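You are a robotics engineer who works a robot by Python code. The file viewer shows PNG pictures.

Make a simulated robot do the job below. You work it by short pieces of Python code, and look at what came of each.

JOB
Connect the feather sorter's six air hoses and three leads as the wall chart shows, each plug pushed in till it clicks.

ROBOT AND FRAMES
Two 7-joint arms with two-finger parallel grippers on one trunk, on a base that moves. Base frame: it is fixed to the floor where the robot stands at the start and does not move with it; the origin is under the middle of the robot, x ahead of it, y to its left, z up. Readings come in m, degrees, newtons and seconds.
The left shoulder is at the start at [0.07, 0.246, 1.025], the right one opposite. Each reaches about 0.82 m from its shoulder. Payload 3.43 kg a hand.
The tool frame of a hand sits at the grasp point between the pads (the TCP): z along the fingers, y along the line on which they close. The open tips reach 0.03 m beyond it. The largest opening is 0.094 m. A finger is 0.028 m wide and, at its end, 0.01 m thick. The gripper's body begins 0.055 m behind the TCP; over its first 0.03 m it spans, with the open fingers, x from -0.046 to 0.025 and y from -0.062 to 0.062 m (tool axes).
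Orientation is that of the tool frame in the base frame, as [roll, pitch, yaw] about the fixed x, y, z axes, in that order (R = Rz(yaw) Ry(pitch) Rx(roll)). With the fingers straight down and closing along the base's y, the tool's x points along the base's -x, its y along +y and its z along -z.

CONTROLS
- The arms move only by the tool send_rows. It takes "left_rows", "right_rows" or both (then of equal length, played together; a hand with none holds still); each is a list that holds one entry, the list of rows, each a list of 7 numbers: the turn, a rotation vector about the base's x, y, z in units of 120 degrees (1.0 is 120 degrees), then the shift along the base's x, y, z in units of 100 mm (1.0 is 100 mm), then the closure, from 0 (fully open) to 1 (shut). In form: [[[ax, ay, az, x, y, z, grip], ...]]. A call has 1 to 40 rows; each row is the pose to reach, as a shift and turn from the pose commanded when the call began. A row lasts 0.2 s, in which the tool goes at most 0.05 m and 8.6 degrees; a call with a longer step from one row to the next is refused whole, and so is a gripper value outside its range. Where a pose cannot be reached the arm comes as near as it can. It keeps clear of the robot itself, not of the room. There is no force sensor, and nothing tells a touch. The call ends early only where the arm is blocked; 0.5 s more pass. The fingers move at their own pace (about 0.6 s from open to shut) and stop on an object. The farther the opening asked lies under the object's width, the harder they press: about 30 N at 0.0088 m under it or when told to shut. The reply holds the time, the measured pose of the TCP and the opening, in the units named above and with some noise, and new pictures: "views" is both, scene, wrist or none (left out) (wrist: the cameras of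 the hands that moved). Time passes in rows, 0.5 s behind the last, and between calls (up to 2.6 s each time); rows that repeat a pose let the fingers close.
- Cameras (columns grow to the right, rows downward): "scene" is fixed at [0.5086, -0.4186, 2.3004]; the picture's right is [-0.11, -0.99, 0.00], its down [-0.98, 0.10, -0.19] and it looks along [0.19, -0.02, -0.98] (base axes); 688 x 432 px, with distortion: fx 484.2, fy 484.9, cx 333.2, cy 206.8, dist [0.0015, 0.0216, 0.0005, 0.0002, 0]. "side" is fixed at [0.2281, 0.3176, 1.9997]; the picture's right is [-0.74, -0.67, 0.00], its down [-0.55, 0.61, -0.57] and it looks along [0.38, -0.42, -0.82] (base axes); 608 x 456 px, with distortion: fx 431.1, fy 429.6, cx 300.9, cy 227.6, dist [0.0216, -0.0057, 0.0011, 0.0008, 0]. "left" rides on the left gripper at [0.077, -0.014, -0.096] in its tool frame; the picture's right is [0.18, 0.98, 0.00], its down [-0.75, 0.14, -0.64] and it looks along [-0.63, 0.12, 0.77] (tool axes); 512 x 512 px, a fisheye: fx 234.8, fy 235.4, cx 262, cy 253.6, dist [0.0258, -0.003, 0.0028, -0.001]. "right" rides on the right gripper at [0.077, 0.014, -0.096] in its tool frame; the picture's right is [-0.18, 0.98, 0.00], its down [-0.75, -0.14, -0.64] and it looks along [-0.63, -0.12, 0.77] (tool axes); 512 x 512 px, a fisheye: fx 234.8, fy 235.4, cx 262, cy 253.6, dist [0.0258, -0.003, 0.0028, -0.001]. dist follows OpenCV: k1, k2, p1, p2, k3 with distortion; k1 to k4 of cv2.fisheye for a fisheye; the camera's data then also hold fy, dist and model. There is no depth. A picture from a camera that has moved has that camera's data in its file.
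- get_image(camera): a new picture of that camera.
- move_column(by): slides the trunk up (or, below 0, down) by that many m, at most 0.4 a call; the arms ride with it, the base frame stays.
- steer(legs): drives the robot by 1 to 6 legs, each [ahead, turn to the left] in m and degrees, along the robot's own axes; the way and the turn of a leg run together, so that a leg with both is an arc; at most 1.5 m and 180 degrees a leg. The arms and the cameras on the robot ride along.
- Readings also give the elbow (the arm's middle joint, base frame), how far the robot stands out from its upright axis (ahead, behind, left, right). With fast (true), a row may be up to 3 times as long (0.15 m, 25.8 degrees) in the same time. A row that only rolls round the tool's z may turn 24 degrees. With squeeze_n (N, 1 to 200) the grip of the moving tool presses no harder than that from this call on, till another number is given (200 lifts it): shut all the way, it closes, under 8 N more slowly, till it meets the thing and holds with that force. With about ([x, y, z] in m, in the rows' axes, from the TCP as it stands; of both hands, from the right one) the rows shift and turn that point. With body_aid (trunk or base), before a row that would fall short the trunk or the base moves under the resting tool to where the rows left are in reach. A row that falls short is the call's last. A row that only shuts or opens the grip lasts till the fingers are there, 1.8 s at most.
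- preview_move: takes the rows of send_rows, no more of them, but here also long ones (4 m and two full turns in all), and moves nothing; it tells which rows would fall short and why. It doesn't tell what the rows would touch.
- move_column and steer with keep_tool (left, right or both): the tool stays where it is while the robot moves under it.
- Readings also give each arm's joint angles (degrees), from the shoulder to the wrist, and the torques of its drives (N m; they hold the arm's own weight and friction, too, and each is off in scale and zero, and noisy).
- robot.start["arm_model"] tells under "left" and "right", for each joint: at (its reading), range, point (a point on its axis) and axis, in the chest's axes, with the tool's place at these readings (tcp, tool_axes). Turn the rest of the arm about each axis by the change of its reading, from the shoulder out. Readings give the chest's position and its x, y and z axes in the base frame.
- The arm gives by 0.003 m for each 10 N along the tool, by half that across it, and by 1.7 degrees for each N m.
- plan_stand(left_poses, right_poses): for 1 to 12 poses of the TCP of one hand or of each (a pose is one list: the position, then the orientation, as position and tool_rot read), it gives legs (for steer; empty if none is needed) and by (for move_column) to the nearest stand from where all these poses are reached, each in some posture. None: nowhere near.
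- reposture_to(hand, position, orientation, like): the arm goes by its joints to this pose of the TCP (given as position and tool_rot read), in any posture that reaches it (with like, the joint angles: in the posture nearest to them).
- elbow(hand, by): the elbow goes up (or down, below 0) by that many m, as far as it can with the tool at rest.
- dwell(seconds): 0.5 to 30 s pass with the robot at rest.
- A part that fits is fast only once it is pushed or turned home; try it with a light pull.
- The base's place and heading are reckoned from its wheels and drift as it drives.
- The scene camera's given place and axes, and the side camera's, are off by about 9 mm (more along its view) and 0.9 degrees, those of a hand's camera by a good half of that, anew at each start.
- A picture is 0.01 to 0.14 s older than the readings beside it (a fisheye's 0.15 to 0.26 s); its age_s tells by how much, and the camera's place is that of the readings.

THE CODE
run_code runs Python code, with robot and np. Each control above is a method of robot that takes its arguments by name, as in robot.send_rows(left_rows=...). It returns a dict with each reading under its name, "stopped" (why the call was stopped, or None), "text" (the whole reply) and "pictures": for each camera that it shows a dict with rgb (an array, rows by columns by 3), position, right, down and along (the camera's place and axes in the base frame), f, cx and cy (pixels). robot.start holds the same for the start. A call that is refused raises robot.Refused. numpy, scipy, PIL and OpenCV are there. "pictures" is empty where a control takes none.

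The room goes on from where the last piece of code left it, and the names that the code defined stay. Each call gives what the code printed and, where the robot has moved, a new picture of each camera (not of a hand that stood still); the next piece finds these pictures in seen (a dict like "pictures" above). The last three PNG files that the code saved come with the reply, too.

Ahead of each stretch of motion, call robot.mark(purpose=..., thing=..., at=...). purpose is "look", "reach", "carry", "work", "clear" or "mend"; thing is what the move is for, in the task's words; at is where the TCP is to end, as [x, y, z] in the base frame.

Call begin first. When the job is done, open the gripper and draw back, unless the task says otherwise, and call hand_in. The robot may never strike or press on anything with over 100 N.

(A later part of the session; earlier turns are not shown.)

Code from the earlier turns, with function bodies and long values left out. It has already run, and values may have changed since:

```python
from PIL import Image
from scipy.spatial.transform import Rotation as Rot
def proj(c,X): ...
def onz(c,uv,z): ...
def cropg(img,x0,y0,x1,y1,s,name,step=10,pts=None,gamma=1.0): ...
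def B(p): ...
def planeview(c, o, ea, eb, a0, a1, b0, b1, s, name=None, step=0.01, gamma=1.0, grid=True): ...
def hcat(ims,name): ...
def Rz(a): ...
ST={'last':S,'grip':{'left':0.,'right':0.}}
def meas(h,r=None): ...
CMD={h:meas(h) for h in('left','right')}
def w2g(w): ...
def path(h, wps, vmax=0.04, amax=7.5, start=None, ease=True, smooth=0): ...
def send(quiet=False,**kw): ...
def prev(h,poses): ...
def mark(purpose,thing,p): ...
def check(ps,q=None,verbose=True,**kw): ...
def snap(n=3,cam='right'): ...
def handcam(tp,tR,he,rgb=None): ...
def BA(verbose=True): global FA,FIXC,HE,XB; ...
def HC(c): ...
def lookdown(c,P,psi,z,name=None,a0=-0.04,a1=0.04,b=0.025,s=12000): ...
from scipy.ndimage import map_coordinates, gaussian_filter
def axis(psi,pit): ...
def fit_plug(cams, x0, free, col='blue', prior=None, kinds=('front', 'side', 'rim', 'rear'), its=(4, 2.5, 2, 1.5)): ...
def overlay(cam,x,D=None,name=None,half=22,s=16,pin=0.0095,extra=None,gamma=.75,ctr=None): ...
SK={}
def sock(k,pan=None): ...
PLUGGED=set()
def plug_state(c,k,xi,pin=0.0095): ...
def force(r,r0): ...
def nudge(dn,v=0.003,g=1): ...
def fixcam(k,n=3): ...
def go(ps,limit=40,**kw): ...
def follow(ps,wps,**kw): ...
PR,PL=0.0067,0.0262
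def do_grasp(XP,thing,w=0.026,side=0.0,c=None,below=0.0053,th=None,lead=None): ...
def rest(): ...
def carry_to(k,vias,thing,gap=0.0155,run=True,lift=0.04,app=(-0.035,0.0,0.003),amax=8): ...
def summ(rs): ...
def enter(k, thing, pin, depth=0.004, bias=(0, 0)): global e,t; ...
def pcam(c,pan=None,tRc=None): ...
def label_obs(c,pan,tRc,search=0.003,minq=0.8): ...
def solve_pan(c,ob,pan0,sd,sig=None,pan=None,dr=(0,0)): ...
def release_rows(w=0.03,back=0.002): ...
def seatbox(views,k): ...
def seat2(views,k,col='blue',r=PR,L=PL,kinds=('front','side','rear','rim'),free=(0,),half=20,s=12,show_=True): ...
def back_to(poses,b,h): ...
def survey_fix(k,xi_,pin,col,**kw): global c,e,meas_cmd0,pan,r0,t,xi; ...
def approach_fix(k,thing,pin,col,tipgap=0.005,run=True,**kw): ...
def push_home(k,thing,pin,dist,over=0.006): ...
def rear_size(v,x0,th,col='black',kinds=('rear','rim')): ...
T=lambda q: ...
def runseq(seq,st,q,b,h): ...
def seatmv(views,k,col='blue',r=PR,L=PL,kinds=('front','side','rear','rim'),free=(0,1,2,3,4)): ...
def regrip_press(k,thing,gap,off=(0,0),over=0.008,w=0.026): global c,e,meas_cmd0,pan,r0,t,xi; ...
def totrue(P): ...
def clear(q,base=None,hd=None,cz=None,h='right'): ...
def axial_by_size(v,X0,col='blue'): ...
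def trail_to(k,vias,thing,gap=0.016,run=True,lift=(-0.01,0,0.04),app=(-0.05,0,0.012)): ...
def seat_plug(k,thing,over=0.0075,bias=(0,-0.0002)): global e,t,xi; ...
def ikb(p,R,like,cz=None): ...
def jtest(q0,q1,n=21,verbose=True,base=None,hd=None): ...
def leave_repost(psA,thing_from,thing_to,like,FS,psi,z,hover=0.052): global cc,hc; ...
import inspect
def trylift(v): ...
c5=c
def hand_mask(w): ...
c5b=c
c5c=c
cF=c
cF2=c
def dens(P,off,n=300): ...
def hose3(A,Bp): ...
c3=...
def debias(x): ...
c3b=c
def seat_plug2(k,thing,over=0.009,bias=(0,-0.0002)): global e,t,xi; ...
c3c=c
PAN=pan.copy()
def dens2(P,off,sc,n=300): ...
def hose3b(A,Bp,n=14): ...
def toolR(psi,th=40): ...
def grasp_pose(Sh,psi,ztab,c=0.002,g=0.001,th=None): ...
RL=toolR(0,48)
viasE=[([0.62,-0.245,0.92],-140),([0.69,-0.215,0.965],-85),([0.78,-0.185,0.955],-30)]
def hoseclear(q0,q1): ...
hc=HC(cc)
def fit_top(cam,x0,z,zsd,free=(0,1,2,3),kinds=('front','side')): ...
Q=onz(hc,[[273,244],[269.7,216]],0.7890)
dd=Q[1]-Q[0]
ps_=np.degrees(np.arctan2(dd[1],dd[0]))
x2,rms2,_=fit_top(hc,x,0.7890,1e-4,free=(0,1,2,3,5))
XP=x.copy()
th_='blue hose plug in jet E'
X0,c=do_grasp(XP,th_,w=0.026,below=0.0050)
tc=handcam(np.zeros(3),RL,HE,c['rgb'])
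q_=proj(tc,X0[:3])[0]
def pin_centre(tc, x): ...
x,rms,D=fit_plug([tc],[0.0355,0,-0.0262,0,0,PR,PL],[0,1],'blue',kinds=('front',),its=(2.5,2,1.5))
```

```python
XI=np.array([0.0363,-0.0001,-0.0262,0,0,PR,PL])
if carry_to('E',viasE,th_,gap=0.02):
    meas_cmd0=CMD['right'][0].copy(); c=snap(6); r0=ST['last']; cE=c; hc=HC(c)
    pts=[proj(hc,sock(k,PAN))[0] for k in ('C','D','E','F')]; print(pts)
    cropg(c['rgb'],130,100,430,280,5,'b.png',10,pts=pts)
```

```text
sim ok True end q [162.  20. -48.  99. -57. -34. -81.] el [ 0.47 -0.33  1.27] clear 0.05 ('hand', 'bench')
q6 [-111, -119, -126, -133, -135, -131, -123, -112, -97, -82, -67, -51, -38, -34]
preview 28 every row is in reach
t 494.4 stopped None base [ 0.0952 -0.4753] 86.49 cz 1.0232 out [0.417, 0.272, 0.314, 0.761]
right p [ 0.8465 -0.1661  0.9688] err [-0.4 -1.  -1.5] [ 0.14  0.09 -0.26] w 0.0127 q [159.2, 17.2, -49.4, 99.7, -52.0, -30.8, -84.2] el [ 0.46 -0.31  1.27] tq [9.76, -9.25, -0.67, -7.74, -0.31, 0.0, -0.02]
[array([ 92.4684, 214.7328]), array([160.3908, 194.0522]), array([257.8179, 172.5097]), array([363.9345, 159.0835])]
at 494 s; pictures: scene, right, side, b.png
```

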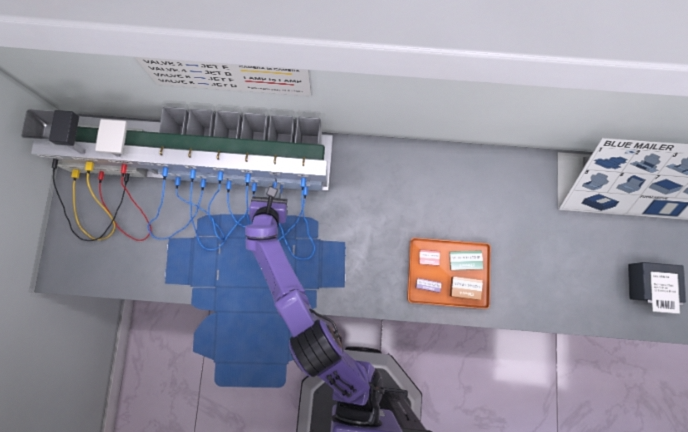

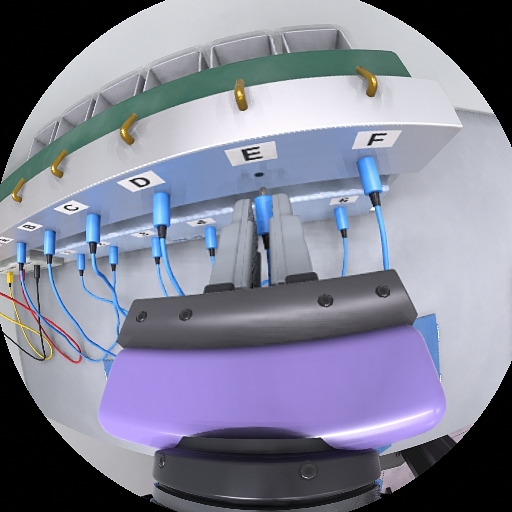

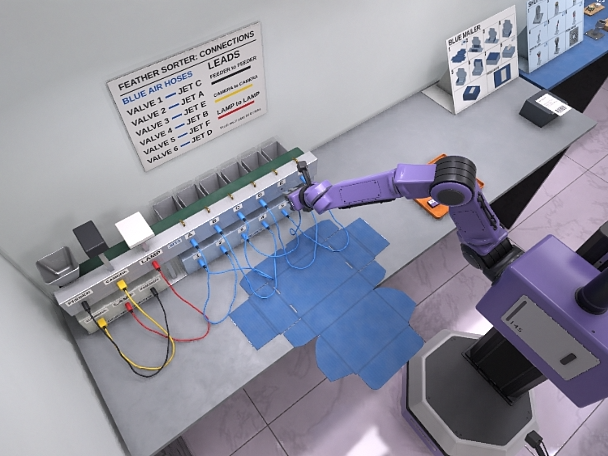

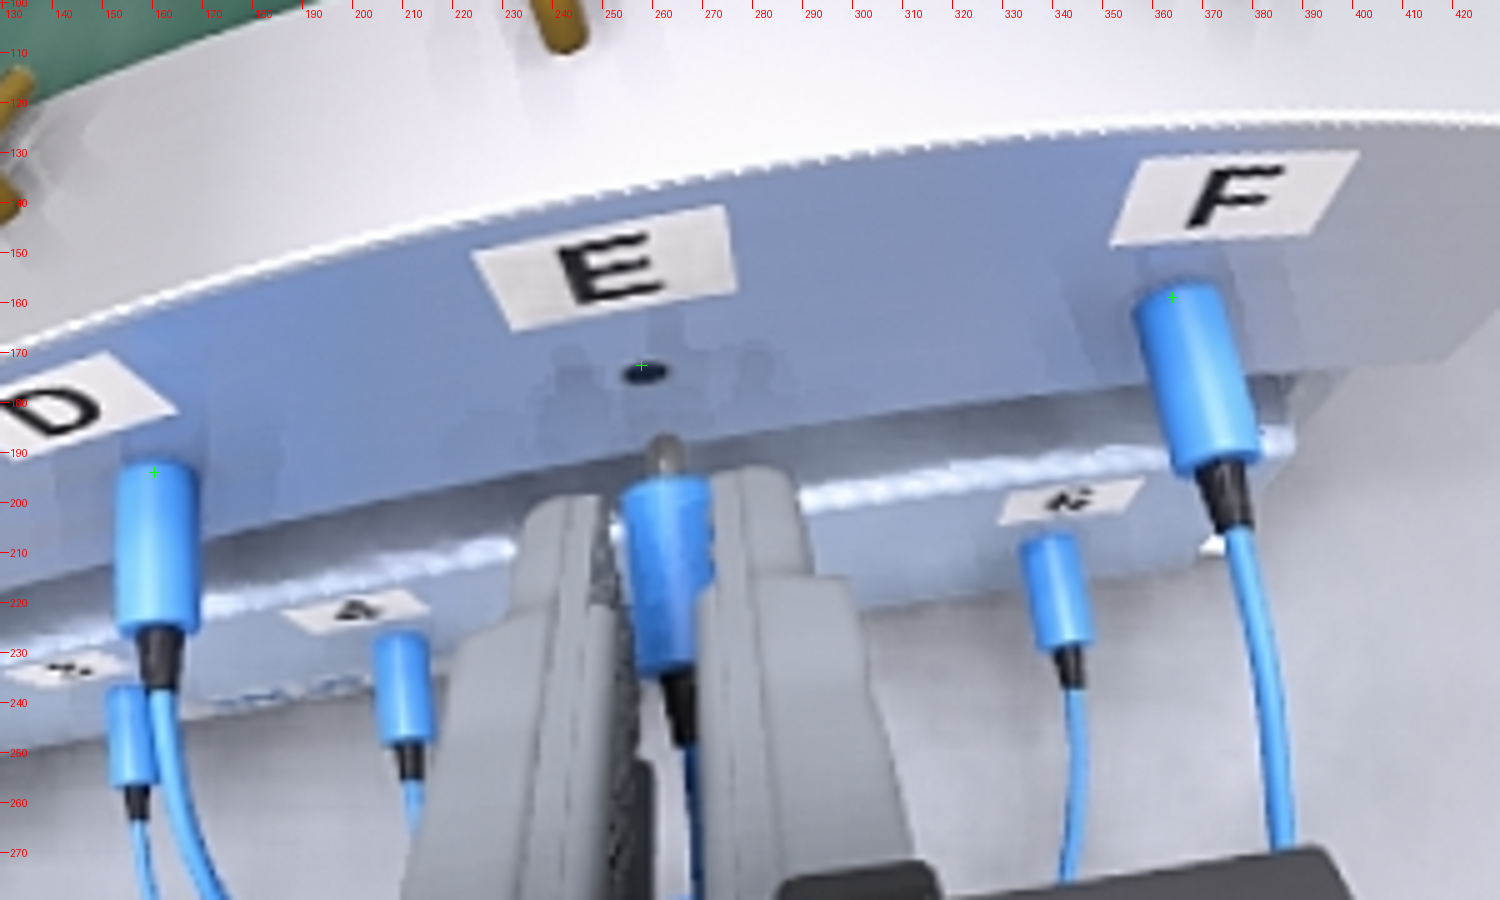

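```python
src=inspect.getsource(label_obs).replace('cosi<0.45','cosi<0.26'); exec(src)
def dark_blob(rgb,q,hw=7,hh=5):
    f=rgb.astype(float).mean(2); x0,y0=int(round(q[0])),int(round(q[1])); s=f[y0-hh:y0+hh+1,x0-hw:x0+hw+1]; bg=np.median(np.r_[s[0],s[-1]]); w=np.clip((bg-s)/(bg-s.min())-0.25,0,None)
    yy,xx=np.mgrid[y0-hh:y0+hh+1,x0-hw:x0+hw+1]; return np.array([(w*xx).sum(),(w*yy).sum()])/w.sum()
def fix_top(c,withE=True,sd=(.002,.002,.0007,.3)):
    pan=PAN.copy(); dr=np.zeros(2); TR=lambda dr:Rot.from_rotvec([dr[0],dr[1],0],degrees=True).as_matrix()@c['tR']
    for it,sr in enumerate((0.006,0.004,0.003)):
        ob=label_obs(c,pan,TR(dr),sr,0.75)
        if withE: ob.append(('E',np.array([0,*SK['E']]),dark_blob(c['rgb'],proj(handcam(c['tp'],TR(dr),HE),sock('E',pan))[0])))
        pan,dr,rr=solve_pan(c,ob,PAN,np.array(sd),pan=pan,dr=dr)
    print('pan',pan.round(4),'dr',dr.round(2),[(o[0],r_.round(2).tolist()) for o,r_ in zip(ob,rr)]); c['pan']=pan; c['tRc']=TR(dr); return pan
def inhand_top(c,z=-0.0262):
    tc=handcam(np.zeros(3),RL,HE,c['rgb']); x,rms,D=fit_plug([tc],[0.0363,0,z,0,0,PR,PL],[0,1],'blue',kinds=('front',),its=(2.5,2,1.5)); print('in hand',(x[:3]*1e3).round(2),round(rms,2)); return x,tc,D
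pan=fix_top(cE); x,tc,D=inhand_top(cE); print(pin_centre(tc,x))
plug_state(cE,'E',x)
cam=pcam(cE)
hcat([lookdown(tc,x[:3],0,x[2],a0=-0.04,a1=0.03,b=0.02,s=14000),planeview(cam,[0,0,0.115],[0,-1,0],[1,0,0],0.30,0.34,-0.04,0.01,14000,step=0.005,grid=True)],'a.png')
for k in ('A','B','C','D','F','V3','V4','V5','V6'):
    try: seat2([cE],k,kinds=('front',))
    except Exception as ex: print(k,ex)
```

```text
pan [ 0.9145  0.152   0.8282 -2.2357] dr [0.06 0.14] [('tB', [0.02, -0.07]), ('tV3', [-0.09, 0.11]), ('tC', [-0.02, 0.02]), ('tV4', [0.07, 0.03]), ('tD', [-0.03, 0.0]), ('tE', [-0.01, 0.02]), ('tV6', [0.02, 0.08]), ('tF', [-0.0, 0.01]), ('E', [0.01, -0.07])]
in hand [ 36.33  -0.08 -26.2 ] 0.31
(np.float64(-0.0004999999999999998), np.float64(0.005))
E shoulder [-19.3  -0.7  -0.8] tip [-9.8  -0.74 -0.84] yaw/pitch [-0.22 -0.24]
A ('front',) [-0.09  0.    0.  ] [0. 0.] [ 6.7 26.2] rms 0.42
B ('front',) [-0.08  0.    0.  ] [0. 0.] [ 6.7 26.2] rms 0.21
C ('front',) [0.01 0.   0.  ] [0. 0.] [ 6.7 26.2] rms 0.29
D ('front',) [0.26 0.   0.  ] [0. 0.] [ 6.7 26.2] rms 0.37
F ('front',) [-0.04  0.    0.  ] [0. 0.] [ 6.7 26.2] rms 0.3
V3 ('front',) [0.39 0.   0.  ] [0. 0.] [ 6.7 26.2] rms 0.32
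V4 ('front',) [0.27 0.   0.  ] [0. 0.] [ 6.7 26.2] rms 0.33
V5 ('front',) [0. 0. 0.] [0. 0.] [ 6.7 26.2] rms 0.0
V6 ('front',) [0.07 0.   0.  ] [0. 0.] [ 6.7 26.2] rms 0.29
at 494 s; pictures: a.png
```

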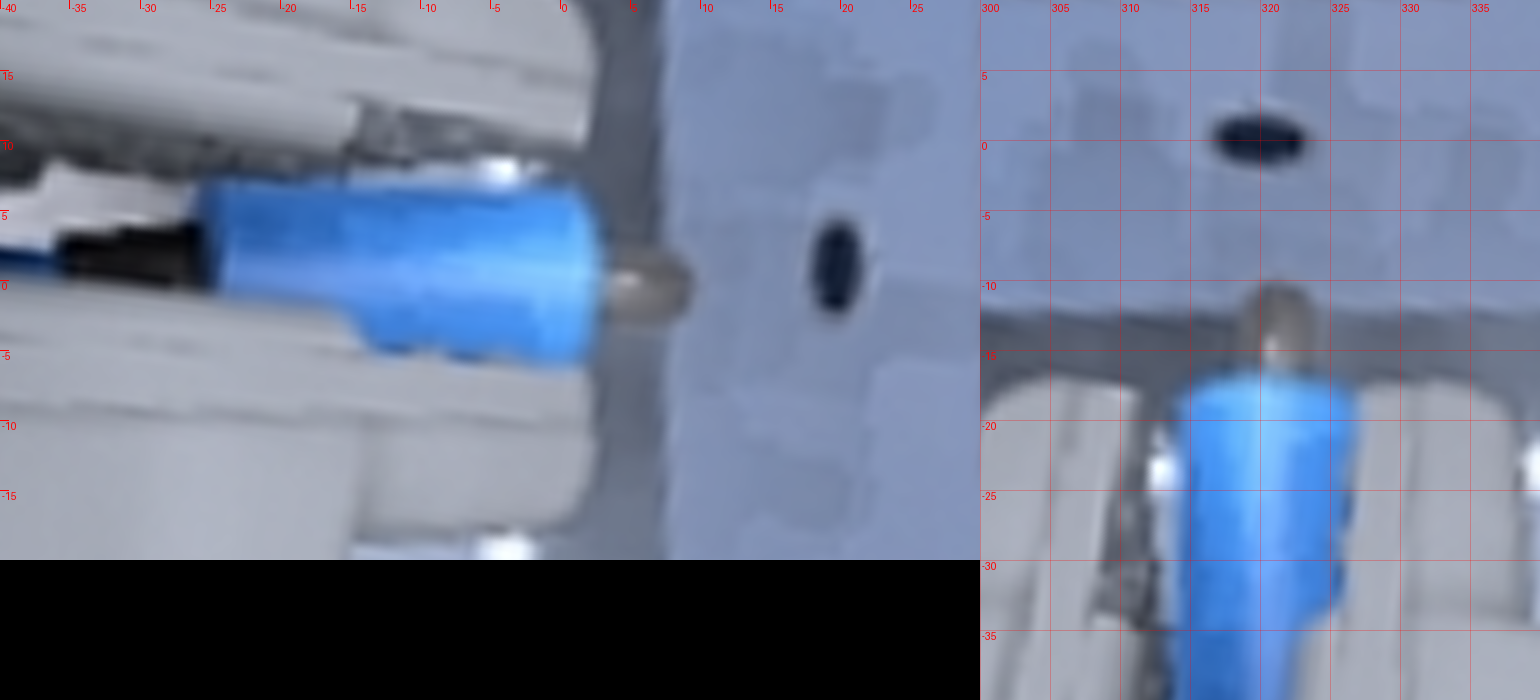

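```python
xi=np.array([0.03633,-0.0005,-0.0264,0,0,PR,PL]); c=cE; e,t,d=plug_state(c,'E',xi)
ok=enter('E',th_,0.0095,depth=0.004,bias=(0,0)); print(ok)
rest(); c=snap(4); print('F',force(ST['last'],r0).round(1)); pan_=fix_top(c,withE=False); x,tc,D=inhand_top(c); plug_state(c,'E',xi)
planeview(pcam(c),[0,0,0.115],[0,-1,0],[1,0,0],0.30,0.34,-0.04,0.01,14000,name='a.png',step=0.005)
```

```text
E shoulder [-19.3   -1.12  -1.  ] tip [-9.81 -1.16 -1.04] yaw/pitch [-0.22 -0.24]
t 495.7 stopped None base [ 0.0952 -0.4753] 86.49 cz 1.0251 out [0.417, 0.272, 0.315, 0.774]
right p [ 0.8583 -0.1651  0.9703] err [-2.5 -0.5 -1. ] [ 0.15  0.39 -0.26] w 0.0127 q [159.3, 19.9, -49.2, 96.5, -51.2, -32.2, -86.1] el [ 0.47 -0.31  1.27] tq [10.21, -8.99, -0.98, -9.17, -0.44, 0.07, -0.09]
  asked 13.8 went 11.8 F [ 4.8  1.6 -0.1]
True
F [ 5.8  1.4 -0.1]
pan [ 0.9134  0.1522  0.828  -2.164 ] dr [ 0.04 -0.04] [('tC', [-0.02, -0.06]), ('tD', [-0.02, 0.02]), ('tE', [-0.02, 0.01]), ('tF', [0.05, -0.01])]
in hand [ 36.11  -0.08 -26.2 ] 0.39
E shoulder [-6.72  0.18  0.75] tip [2.78 0.14 0.68] yaw/pitch [-0.29 -0.36]
at 496 s; pictures: scene, right, side, a.png
```

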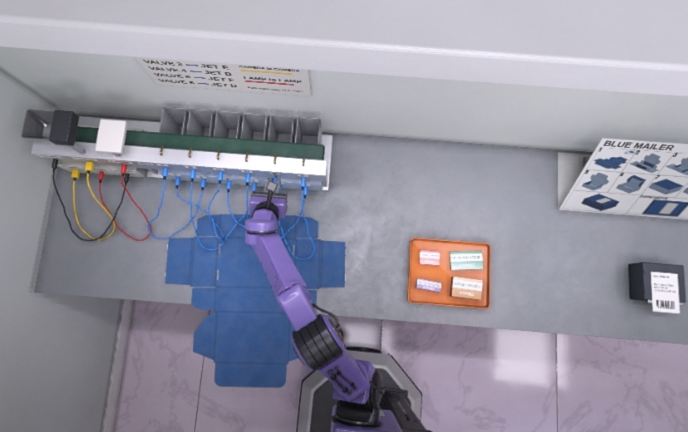

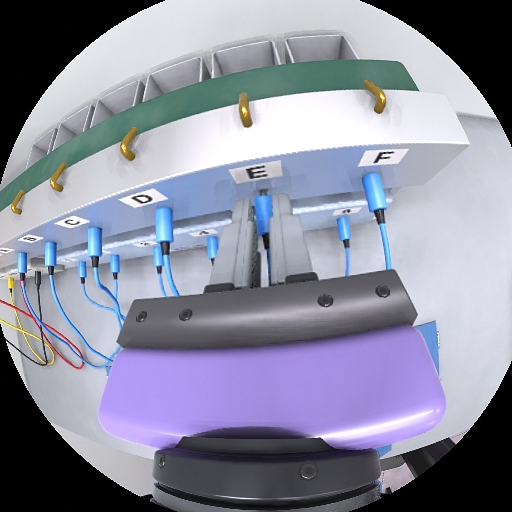

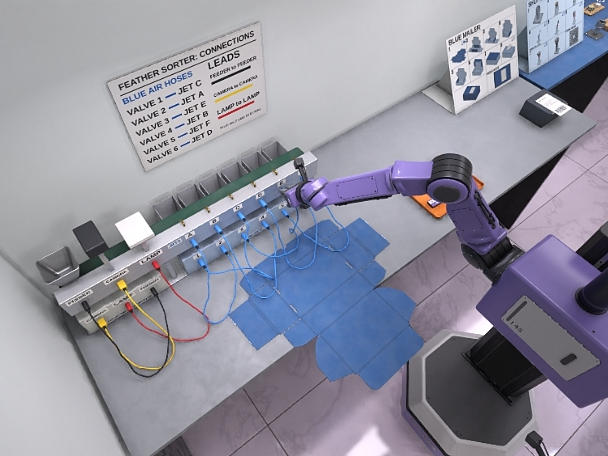

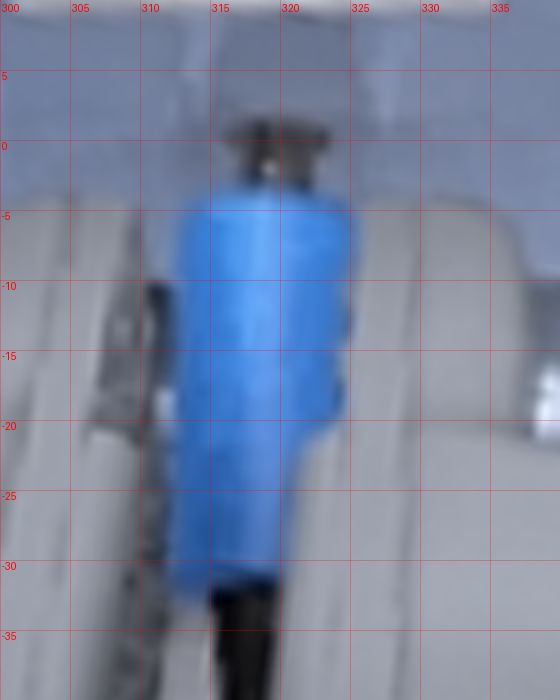

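```python
def after_top():
    global c,pan
    c=snap(4); print('  F',force(ST['last'],r0).round(1),'cmd-read along',round(1e3*((CMD['right'][0]-c['tp'])-(meas_cmd0-meas('right',r0)[0]))[0],1))
    pan=fix_top(c,withE=False); x,tc,D=inhand_top(c,-0.0264); x[1]=-0.0005; e2,_,_=plug_state(c,'E',x)
    hcat([planeview(pcam(c),[0,0,0.115],[0,-1,0],[1,0,0],v_-0.02,v_+0.02,-0.04,0.01,12000,step=0.005) for v_ in (0.16,0.24,0.32,0.40)],'a.png'); return e2
n_=Rz(pan[3])[:,0]; p0,R0=CMD['right']; b=p0+n_*0.0145+[0,0,-0.0003]
mark('work','push '+th_+' home',b); send(right=path('right',[(b,R0,1,0.004)],ease=False)); rest(); e2=after_top()
```

```text
t 497.3 stopped None base [ 0.0952 -0.4754] 86.49 cz 1.0223 out [0.417, 0.272, 0.317, 0.781]
right p [ 0.8663 -0.1651  0.9729] err [-9.  -0.   1.9] [ 0.04  1.1  -0.21] w 0.0126 q [159.9, 22.4, -48.7, 93.9, -50.1, -33.9, -88.3] el [ 0.48 -0.32  1.26] tq [11.21, -10.99, -3.3, -14.72, -1.69, 0.58, -0.06]
  F [20.1  4.2  3.9] cmd-read along 8.6
pan [ 0.9136  0.1527  0.8302 -2.1206] dr [-0.04  0.03] [('tC', [0.06, -0.01]), ('tD', [-0.01, -0.03]), ('tF', [-0.03, 0.04])]
in hand [ 36.07  -0.06 -26.4 ] 0.34
E shoulder [-0.02 -0.02  0.61] tip [ 9.48 -0.06  0.43] yaw/pitch [-0.29 -1.13]
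at 498 s; pictures: scene, right, side, a.png
```

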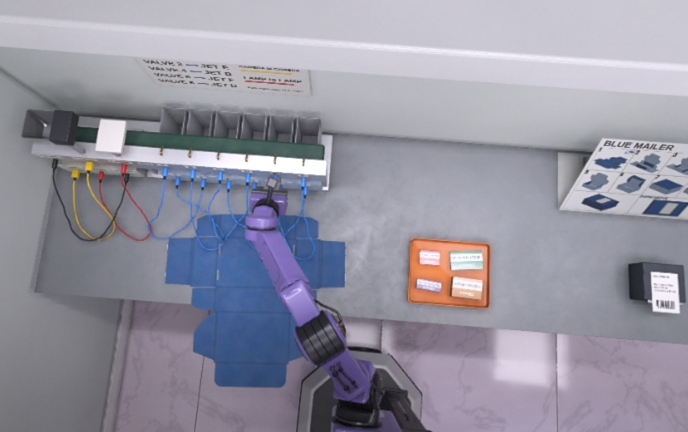

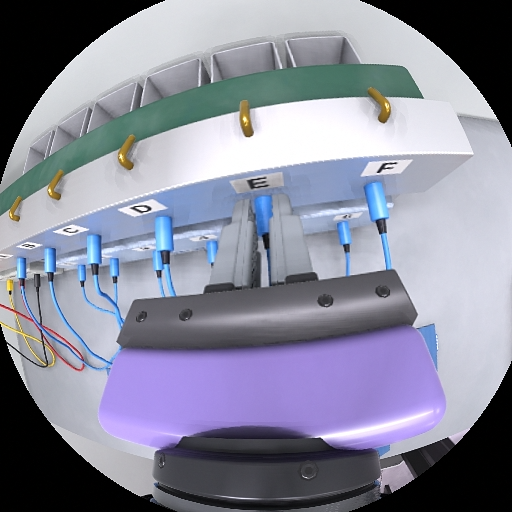

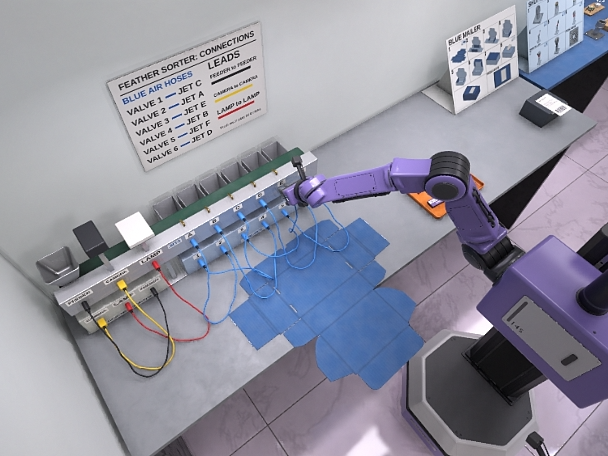

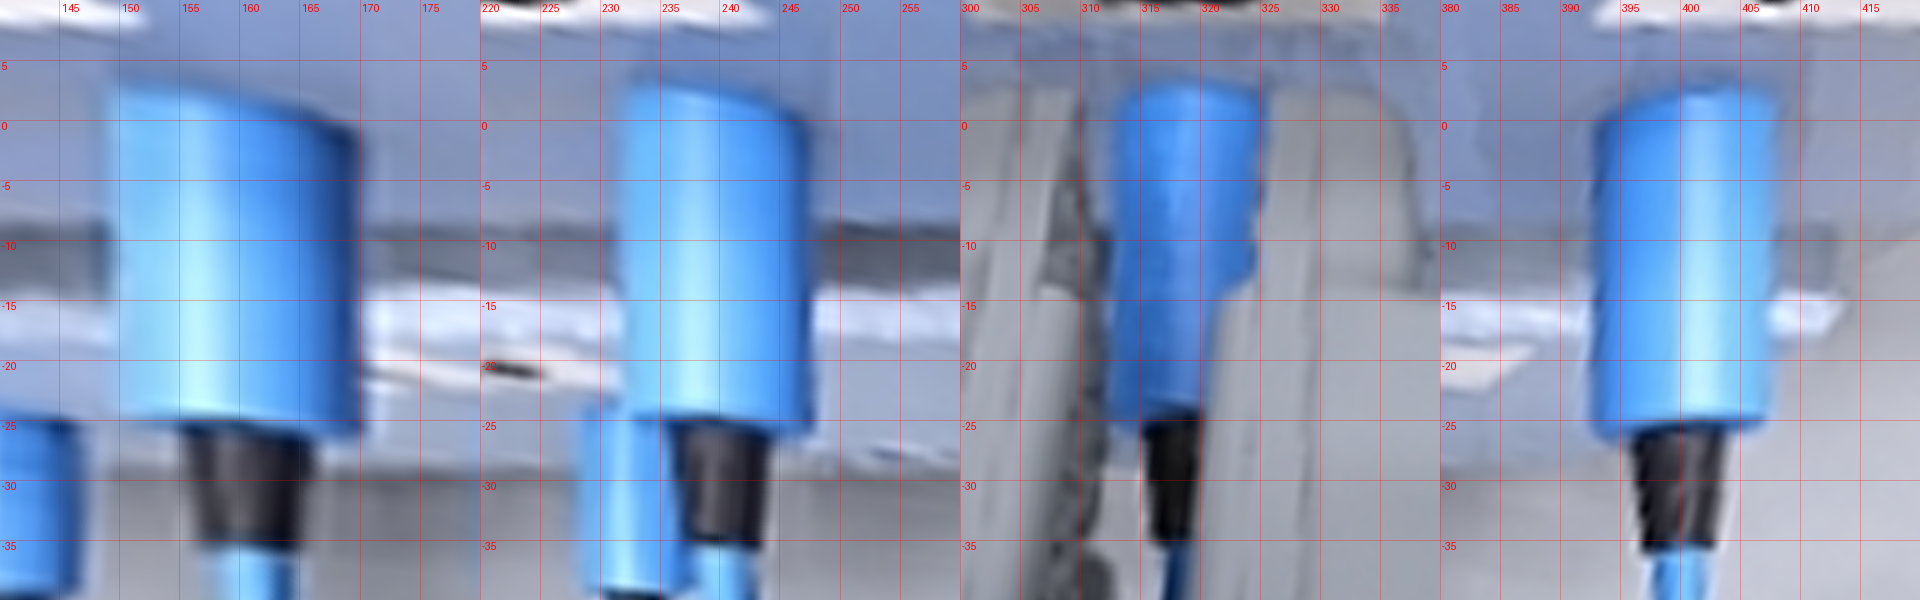

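```python
slack=(CMD['right'][0]-meas('right')[0])[0]-(meas_cmd0-meas('right',r0)[0])[0]
ps=nudge(-slack-0.003,v=0.0035); mark('work','light pull on '+th_,ps[-1][0]); send(right=ps); e3=after_top(); cE3=c
```

```text
t 498.9 stopped None base [ 0.0952 -0.4753] 86.39 cz 1.0232 out [0.417, 0.272, 0.313, 0.78]
right p [ 0.8668 -0.1652  0.9715] err [ 3.1 -0.5  0.5] [ 0.27  0.09 -0.12] w 0.0126 q [159.0, 20.5, -49.4, 95.6, -51.3, -31.9, -86.6] el [ 0.48 -0.32  1.26] tq [9.95, -10.2, 0.01, -7.54, -0.16, 0.04, 0.05]
  F [-3.4  0.   1.4] cmd-read along -3.5
pan [ 0.9145  0.1528  0.8295 -2.1146] dr [-0.01  0.02] [('tC', [0.02, -0.06]), ('tD', [0.0, 0.04]), ('tE', [0.01, -0.0]), ('tF', [-0.02, 0.01])]
in hand [ 36.15  -0.03 -26.4 ] 0.35
E shoulder [ 0.13 -0.07  0.52] tip [ 9.63 -0.1   0.5 ] yaw/pitch [-0.2  -0.12]
at 499 s; pictures: scene, left, side, a.png
```

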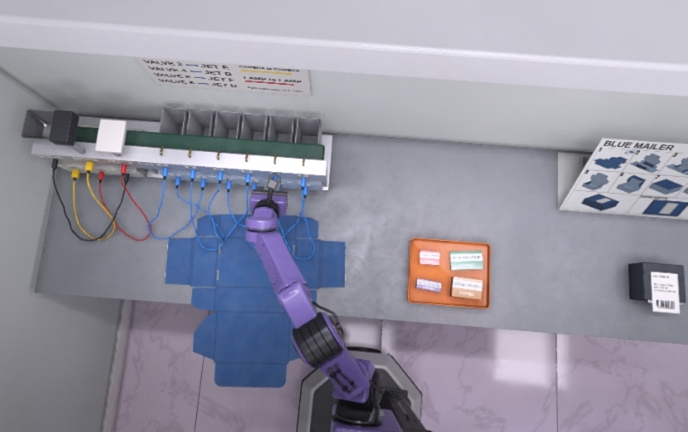

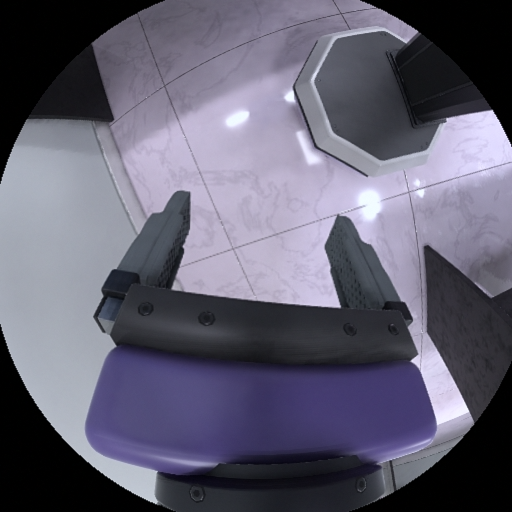

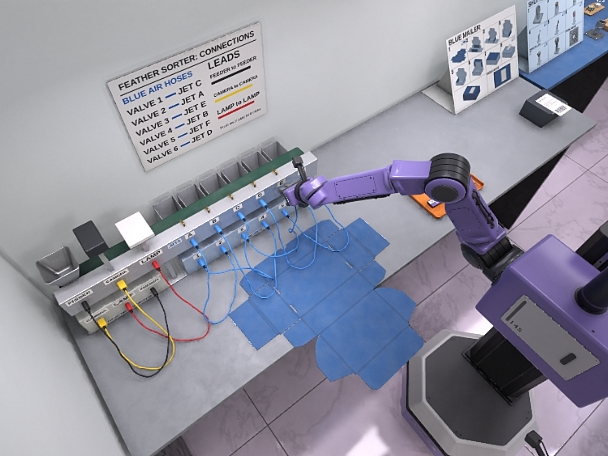

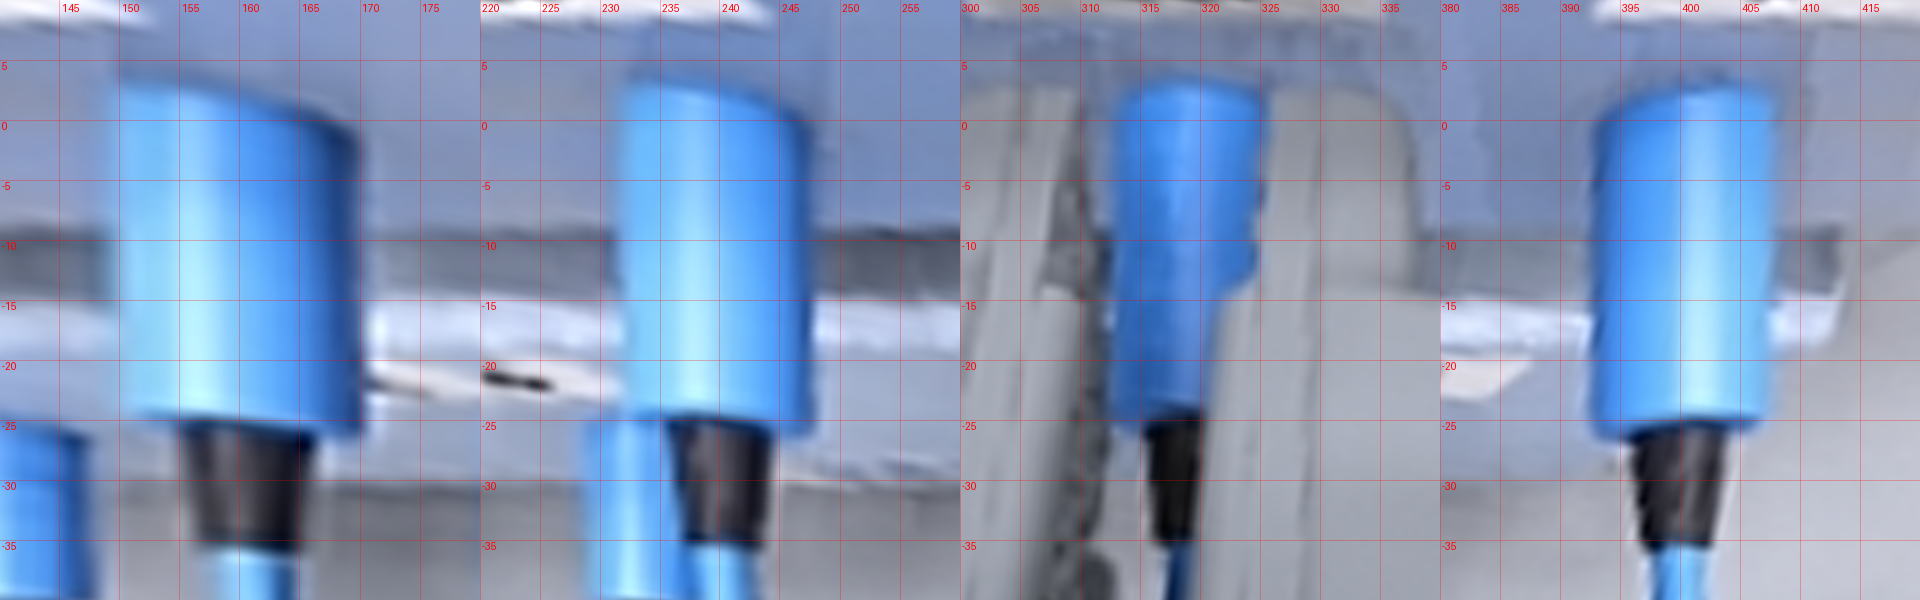

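```python
PLUGGED.add('E')
def strip(cv,keys,name):
    cam=pcam(cv); hcat([planeview(cam,[0,0,SK[k][1]],[0,-1,0],[1,0,0],-SK[k][0]-0.022,-SK[k][0]+0.022,-0.042,0.01,7000,step=0.005) for k in keys],name)
strip(cE,('A','B','C','D','F'),'a.png'); strip(cE,('V1','V2','V3','V4','V6'),'b.png')
for k in ('A','B','C','D','F','V1','V2','V3','V4','V6'):
    out=[]
    for v in (cE,cE3):
        Rp=Rz(v['pan'][3]); cam=pcam(v); S=np.array([0,*SK[k]])
        x,rms,D=fit_plug([cam],np.r_[S,0,0,PR,PL],[0],'blue',kinds=('front',),its=(3,2,1.5))
        x2,rms2,D=fit_plug([cam],np.r_[S,0,0,PR,PL],[0],'blue',kinds=('rim',),its=(3,2,1.5))
        out+=[round(x[0]*1e3,2),round(x2[0]*1e3,2)]
    print(k,[float(o) for o in out])
for k,vs_ in (('C',[cE,cE3,c5,c5b,c5c]),('D',[cE,cE3,cF,cF2]),('F',[cE,cE3,c3,c3b]),('A',[cE,c3,c3c])):
    seatmv(vs_,k,kinds=('front','side'))
```

```text
A [-0.09, -0.07, -0.22, 0.31]
B [-0.08, 0.03, 0.11, 0.31]
C [0.01, 0.03, 0.07, 0.24]
D [0.26, 0.19, 0.32, 0.31]
F [-0.04, -0.19, 0.09, -0.0]
V1 [-0.0, 0.19, 0.19, 1.39]
V2 [0.25, 0.8, 0.87, 1.12]
V3 [0.39, 0.13, 2.25, 1.03]
V4 [0.27, 0.43, 0.76, 0.68]
V6 [0.07, 0.2, 0.66, 0.57]
C shoulder [0.2  0.41 0.35] yaw/pitch [-1.   2.6] size [ 6.7 26.2] centre [-12.88   0.63  -0.25] rms 0.26
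D shoulder [0.1  0.64 0.43] yaw/pitch [ 1.9 -0.1] size [ 6.7 26.2] centre [-13.     0.21   0.45] rms 0.26
F shoulder [ 0.1  -0.49  0.26] yaw/pitch [-0.5  2.2] size [ 6.7 26.2] centre [-12.99  -0.38  -0.23] rms 0.17
A shoulder [0.04 0.11 0.3 ] yaw/pitch [-0.6  1.3] size [ 6.7 26.2] centre [-13.05   0.24  -0.01] rms 0.24
at 499 s; pictures: a.png, b.png
```

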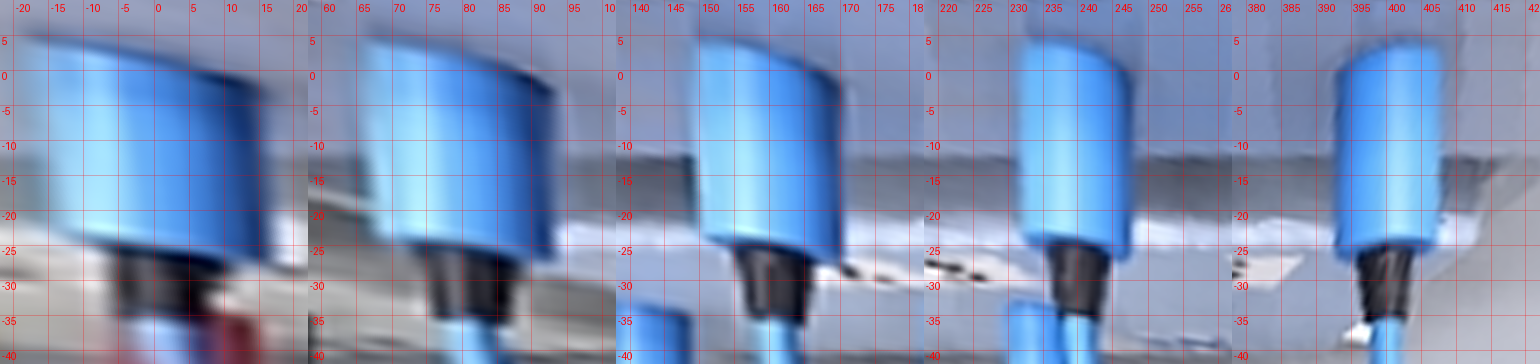

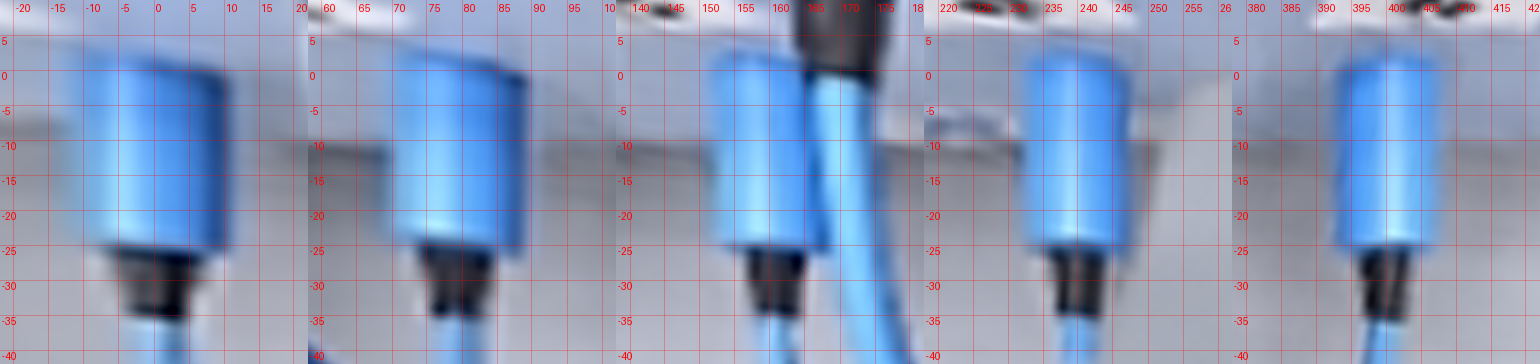

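```python
p0,R0=CMD['right']; G=w2g(0.028)
psA=follow(release_rows(w=0.028),[(p0+[-0.03,0,0.028],R0,G,0.025),(np.array([0.76,-0.19,1.06]),R0,0.3),(np.array([0.68,-0.22,1.10]),R0,0.0)],smooth=1.2,amax=8)
rs=check(psA); summ(rs)
if prev('right',psA):
    mark('clear',th_,psA[-1][0]); r=go(psA)
    rest(); cz_=snap(6); Image.fromarray(cz_['rgb']).resize((1280,1280),Image.BICUBIC).save('a.png')
    cs=fixcam('scene',10); cd=fixcam('side',10)
    cropg(cd['rgb'],50,160,400,400,4.5,'b.png',50)
```

```text
sim ok False end q [ 167.  -20.  -56.  117.   -1.  -44. -120.] el [ 0.27 -0.34  1.29] clear 0.067 ('hand', 'sorter')
    min [ 159.  -20.  -57.   95.  -51.  -44. -121.] max [167.  21. -48. 118.  -1. -32. -87.]
preview 11 right hand would fall short: row 10, 11 (row 10: the arm would meet the robot's body; short by 0.015 m and 0.0 degrees; another posture of the arm reaches the last pose; with body_aid the robot looks for a place from which the rows are in reach)
at 499 s; pictures: scene, side
```

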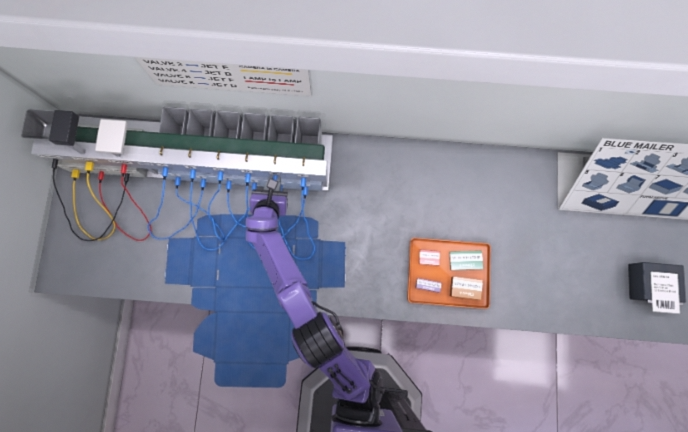

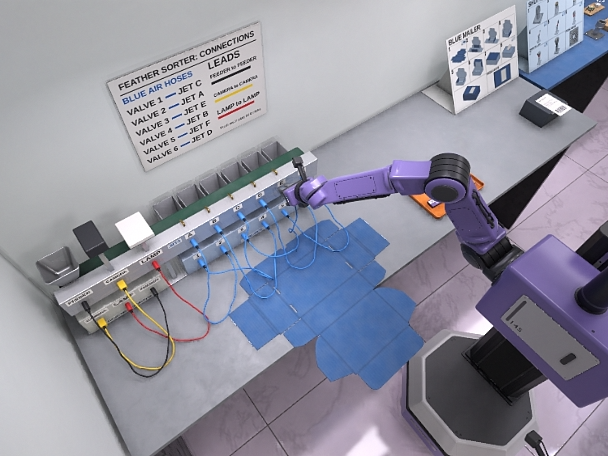

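```python
psA=follow(release_rows(w=0.028),[(p0+[-0.03,0,0.028],R0,G,0.025),(np.array([0.775,-0.165,1.05]),toolR(-2,38),0.3),(np.array([0.71,-0.16,1.08]),toolR(-2,25),0.0)],smooth=1.2,amax=8)
rs=check(psA); summ(rs)
if prev('right',psA):
    mark('clear',th_,psA[-1][0]); r=go(psA)
    rest(); cz_=snap(6); Image.fromarray(cz_['rgb']).resize((1280,1280),Image.BICUBIC).save('a.png')
    cs=fixcam('scene',10); cd=fixcam('side',10)
    cropg(cd['rgb'],50,160,400,400,4.5,'b.png',50)
```

```text
sim ok True end q [ 167.   -4.  -52.   99.   15.  -66. -121.] el [ 0.35 -0.34  1.3 ] clear 0.067 ('hand', 'sorter')
    min [ 159.   -4.  -53.   95.  -51.  -66. -121.] max [167.  21. -48. 101.  15. -32. -87.]
preview 10 every row is in reach
t 501.4 stopped None base [ 0.0952 -0.4753] 86.49 cz 1.0231 out [0.417, 0.272, 0.313, 0.64]
right p [ 0.7105 -0.1578  1.0804] err [0.5 2.2 0.4] [-0.01 -0.2   0.09] w 0.094 q [169.7, -2.7, -49.8, 99.7, 10.1, -66.2, -117.8] el [ 0.36 -0.35  1.3 ] tq [8.31, -5.17, -1.26, -8.75, -0.2, 0.2, -0.07]
at 502 s; pictures: scene, right, side, a.png, b.png
```

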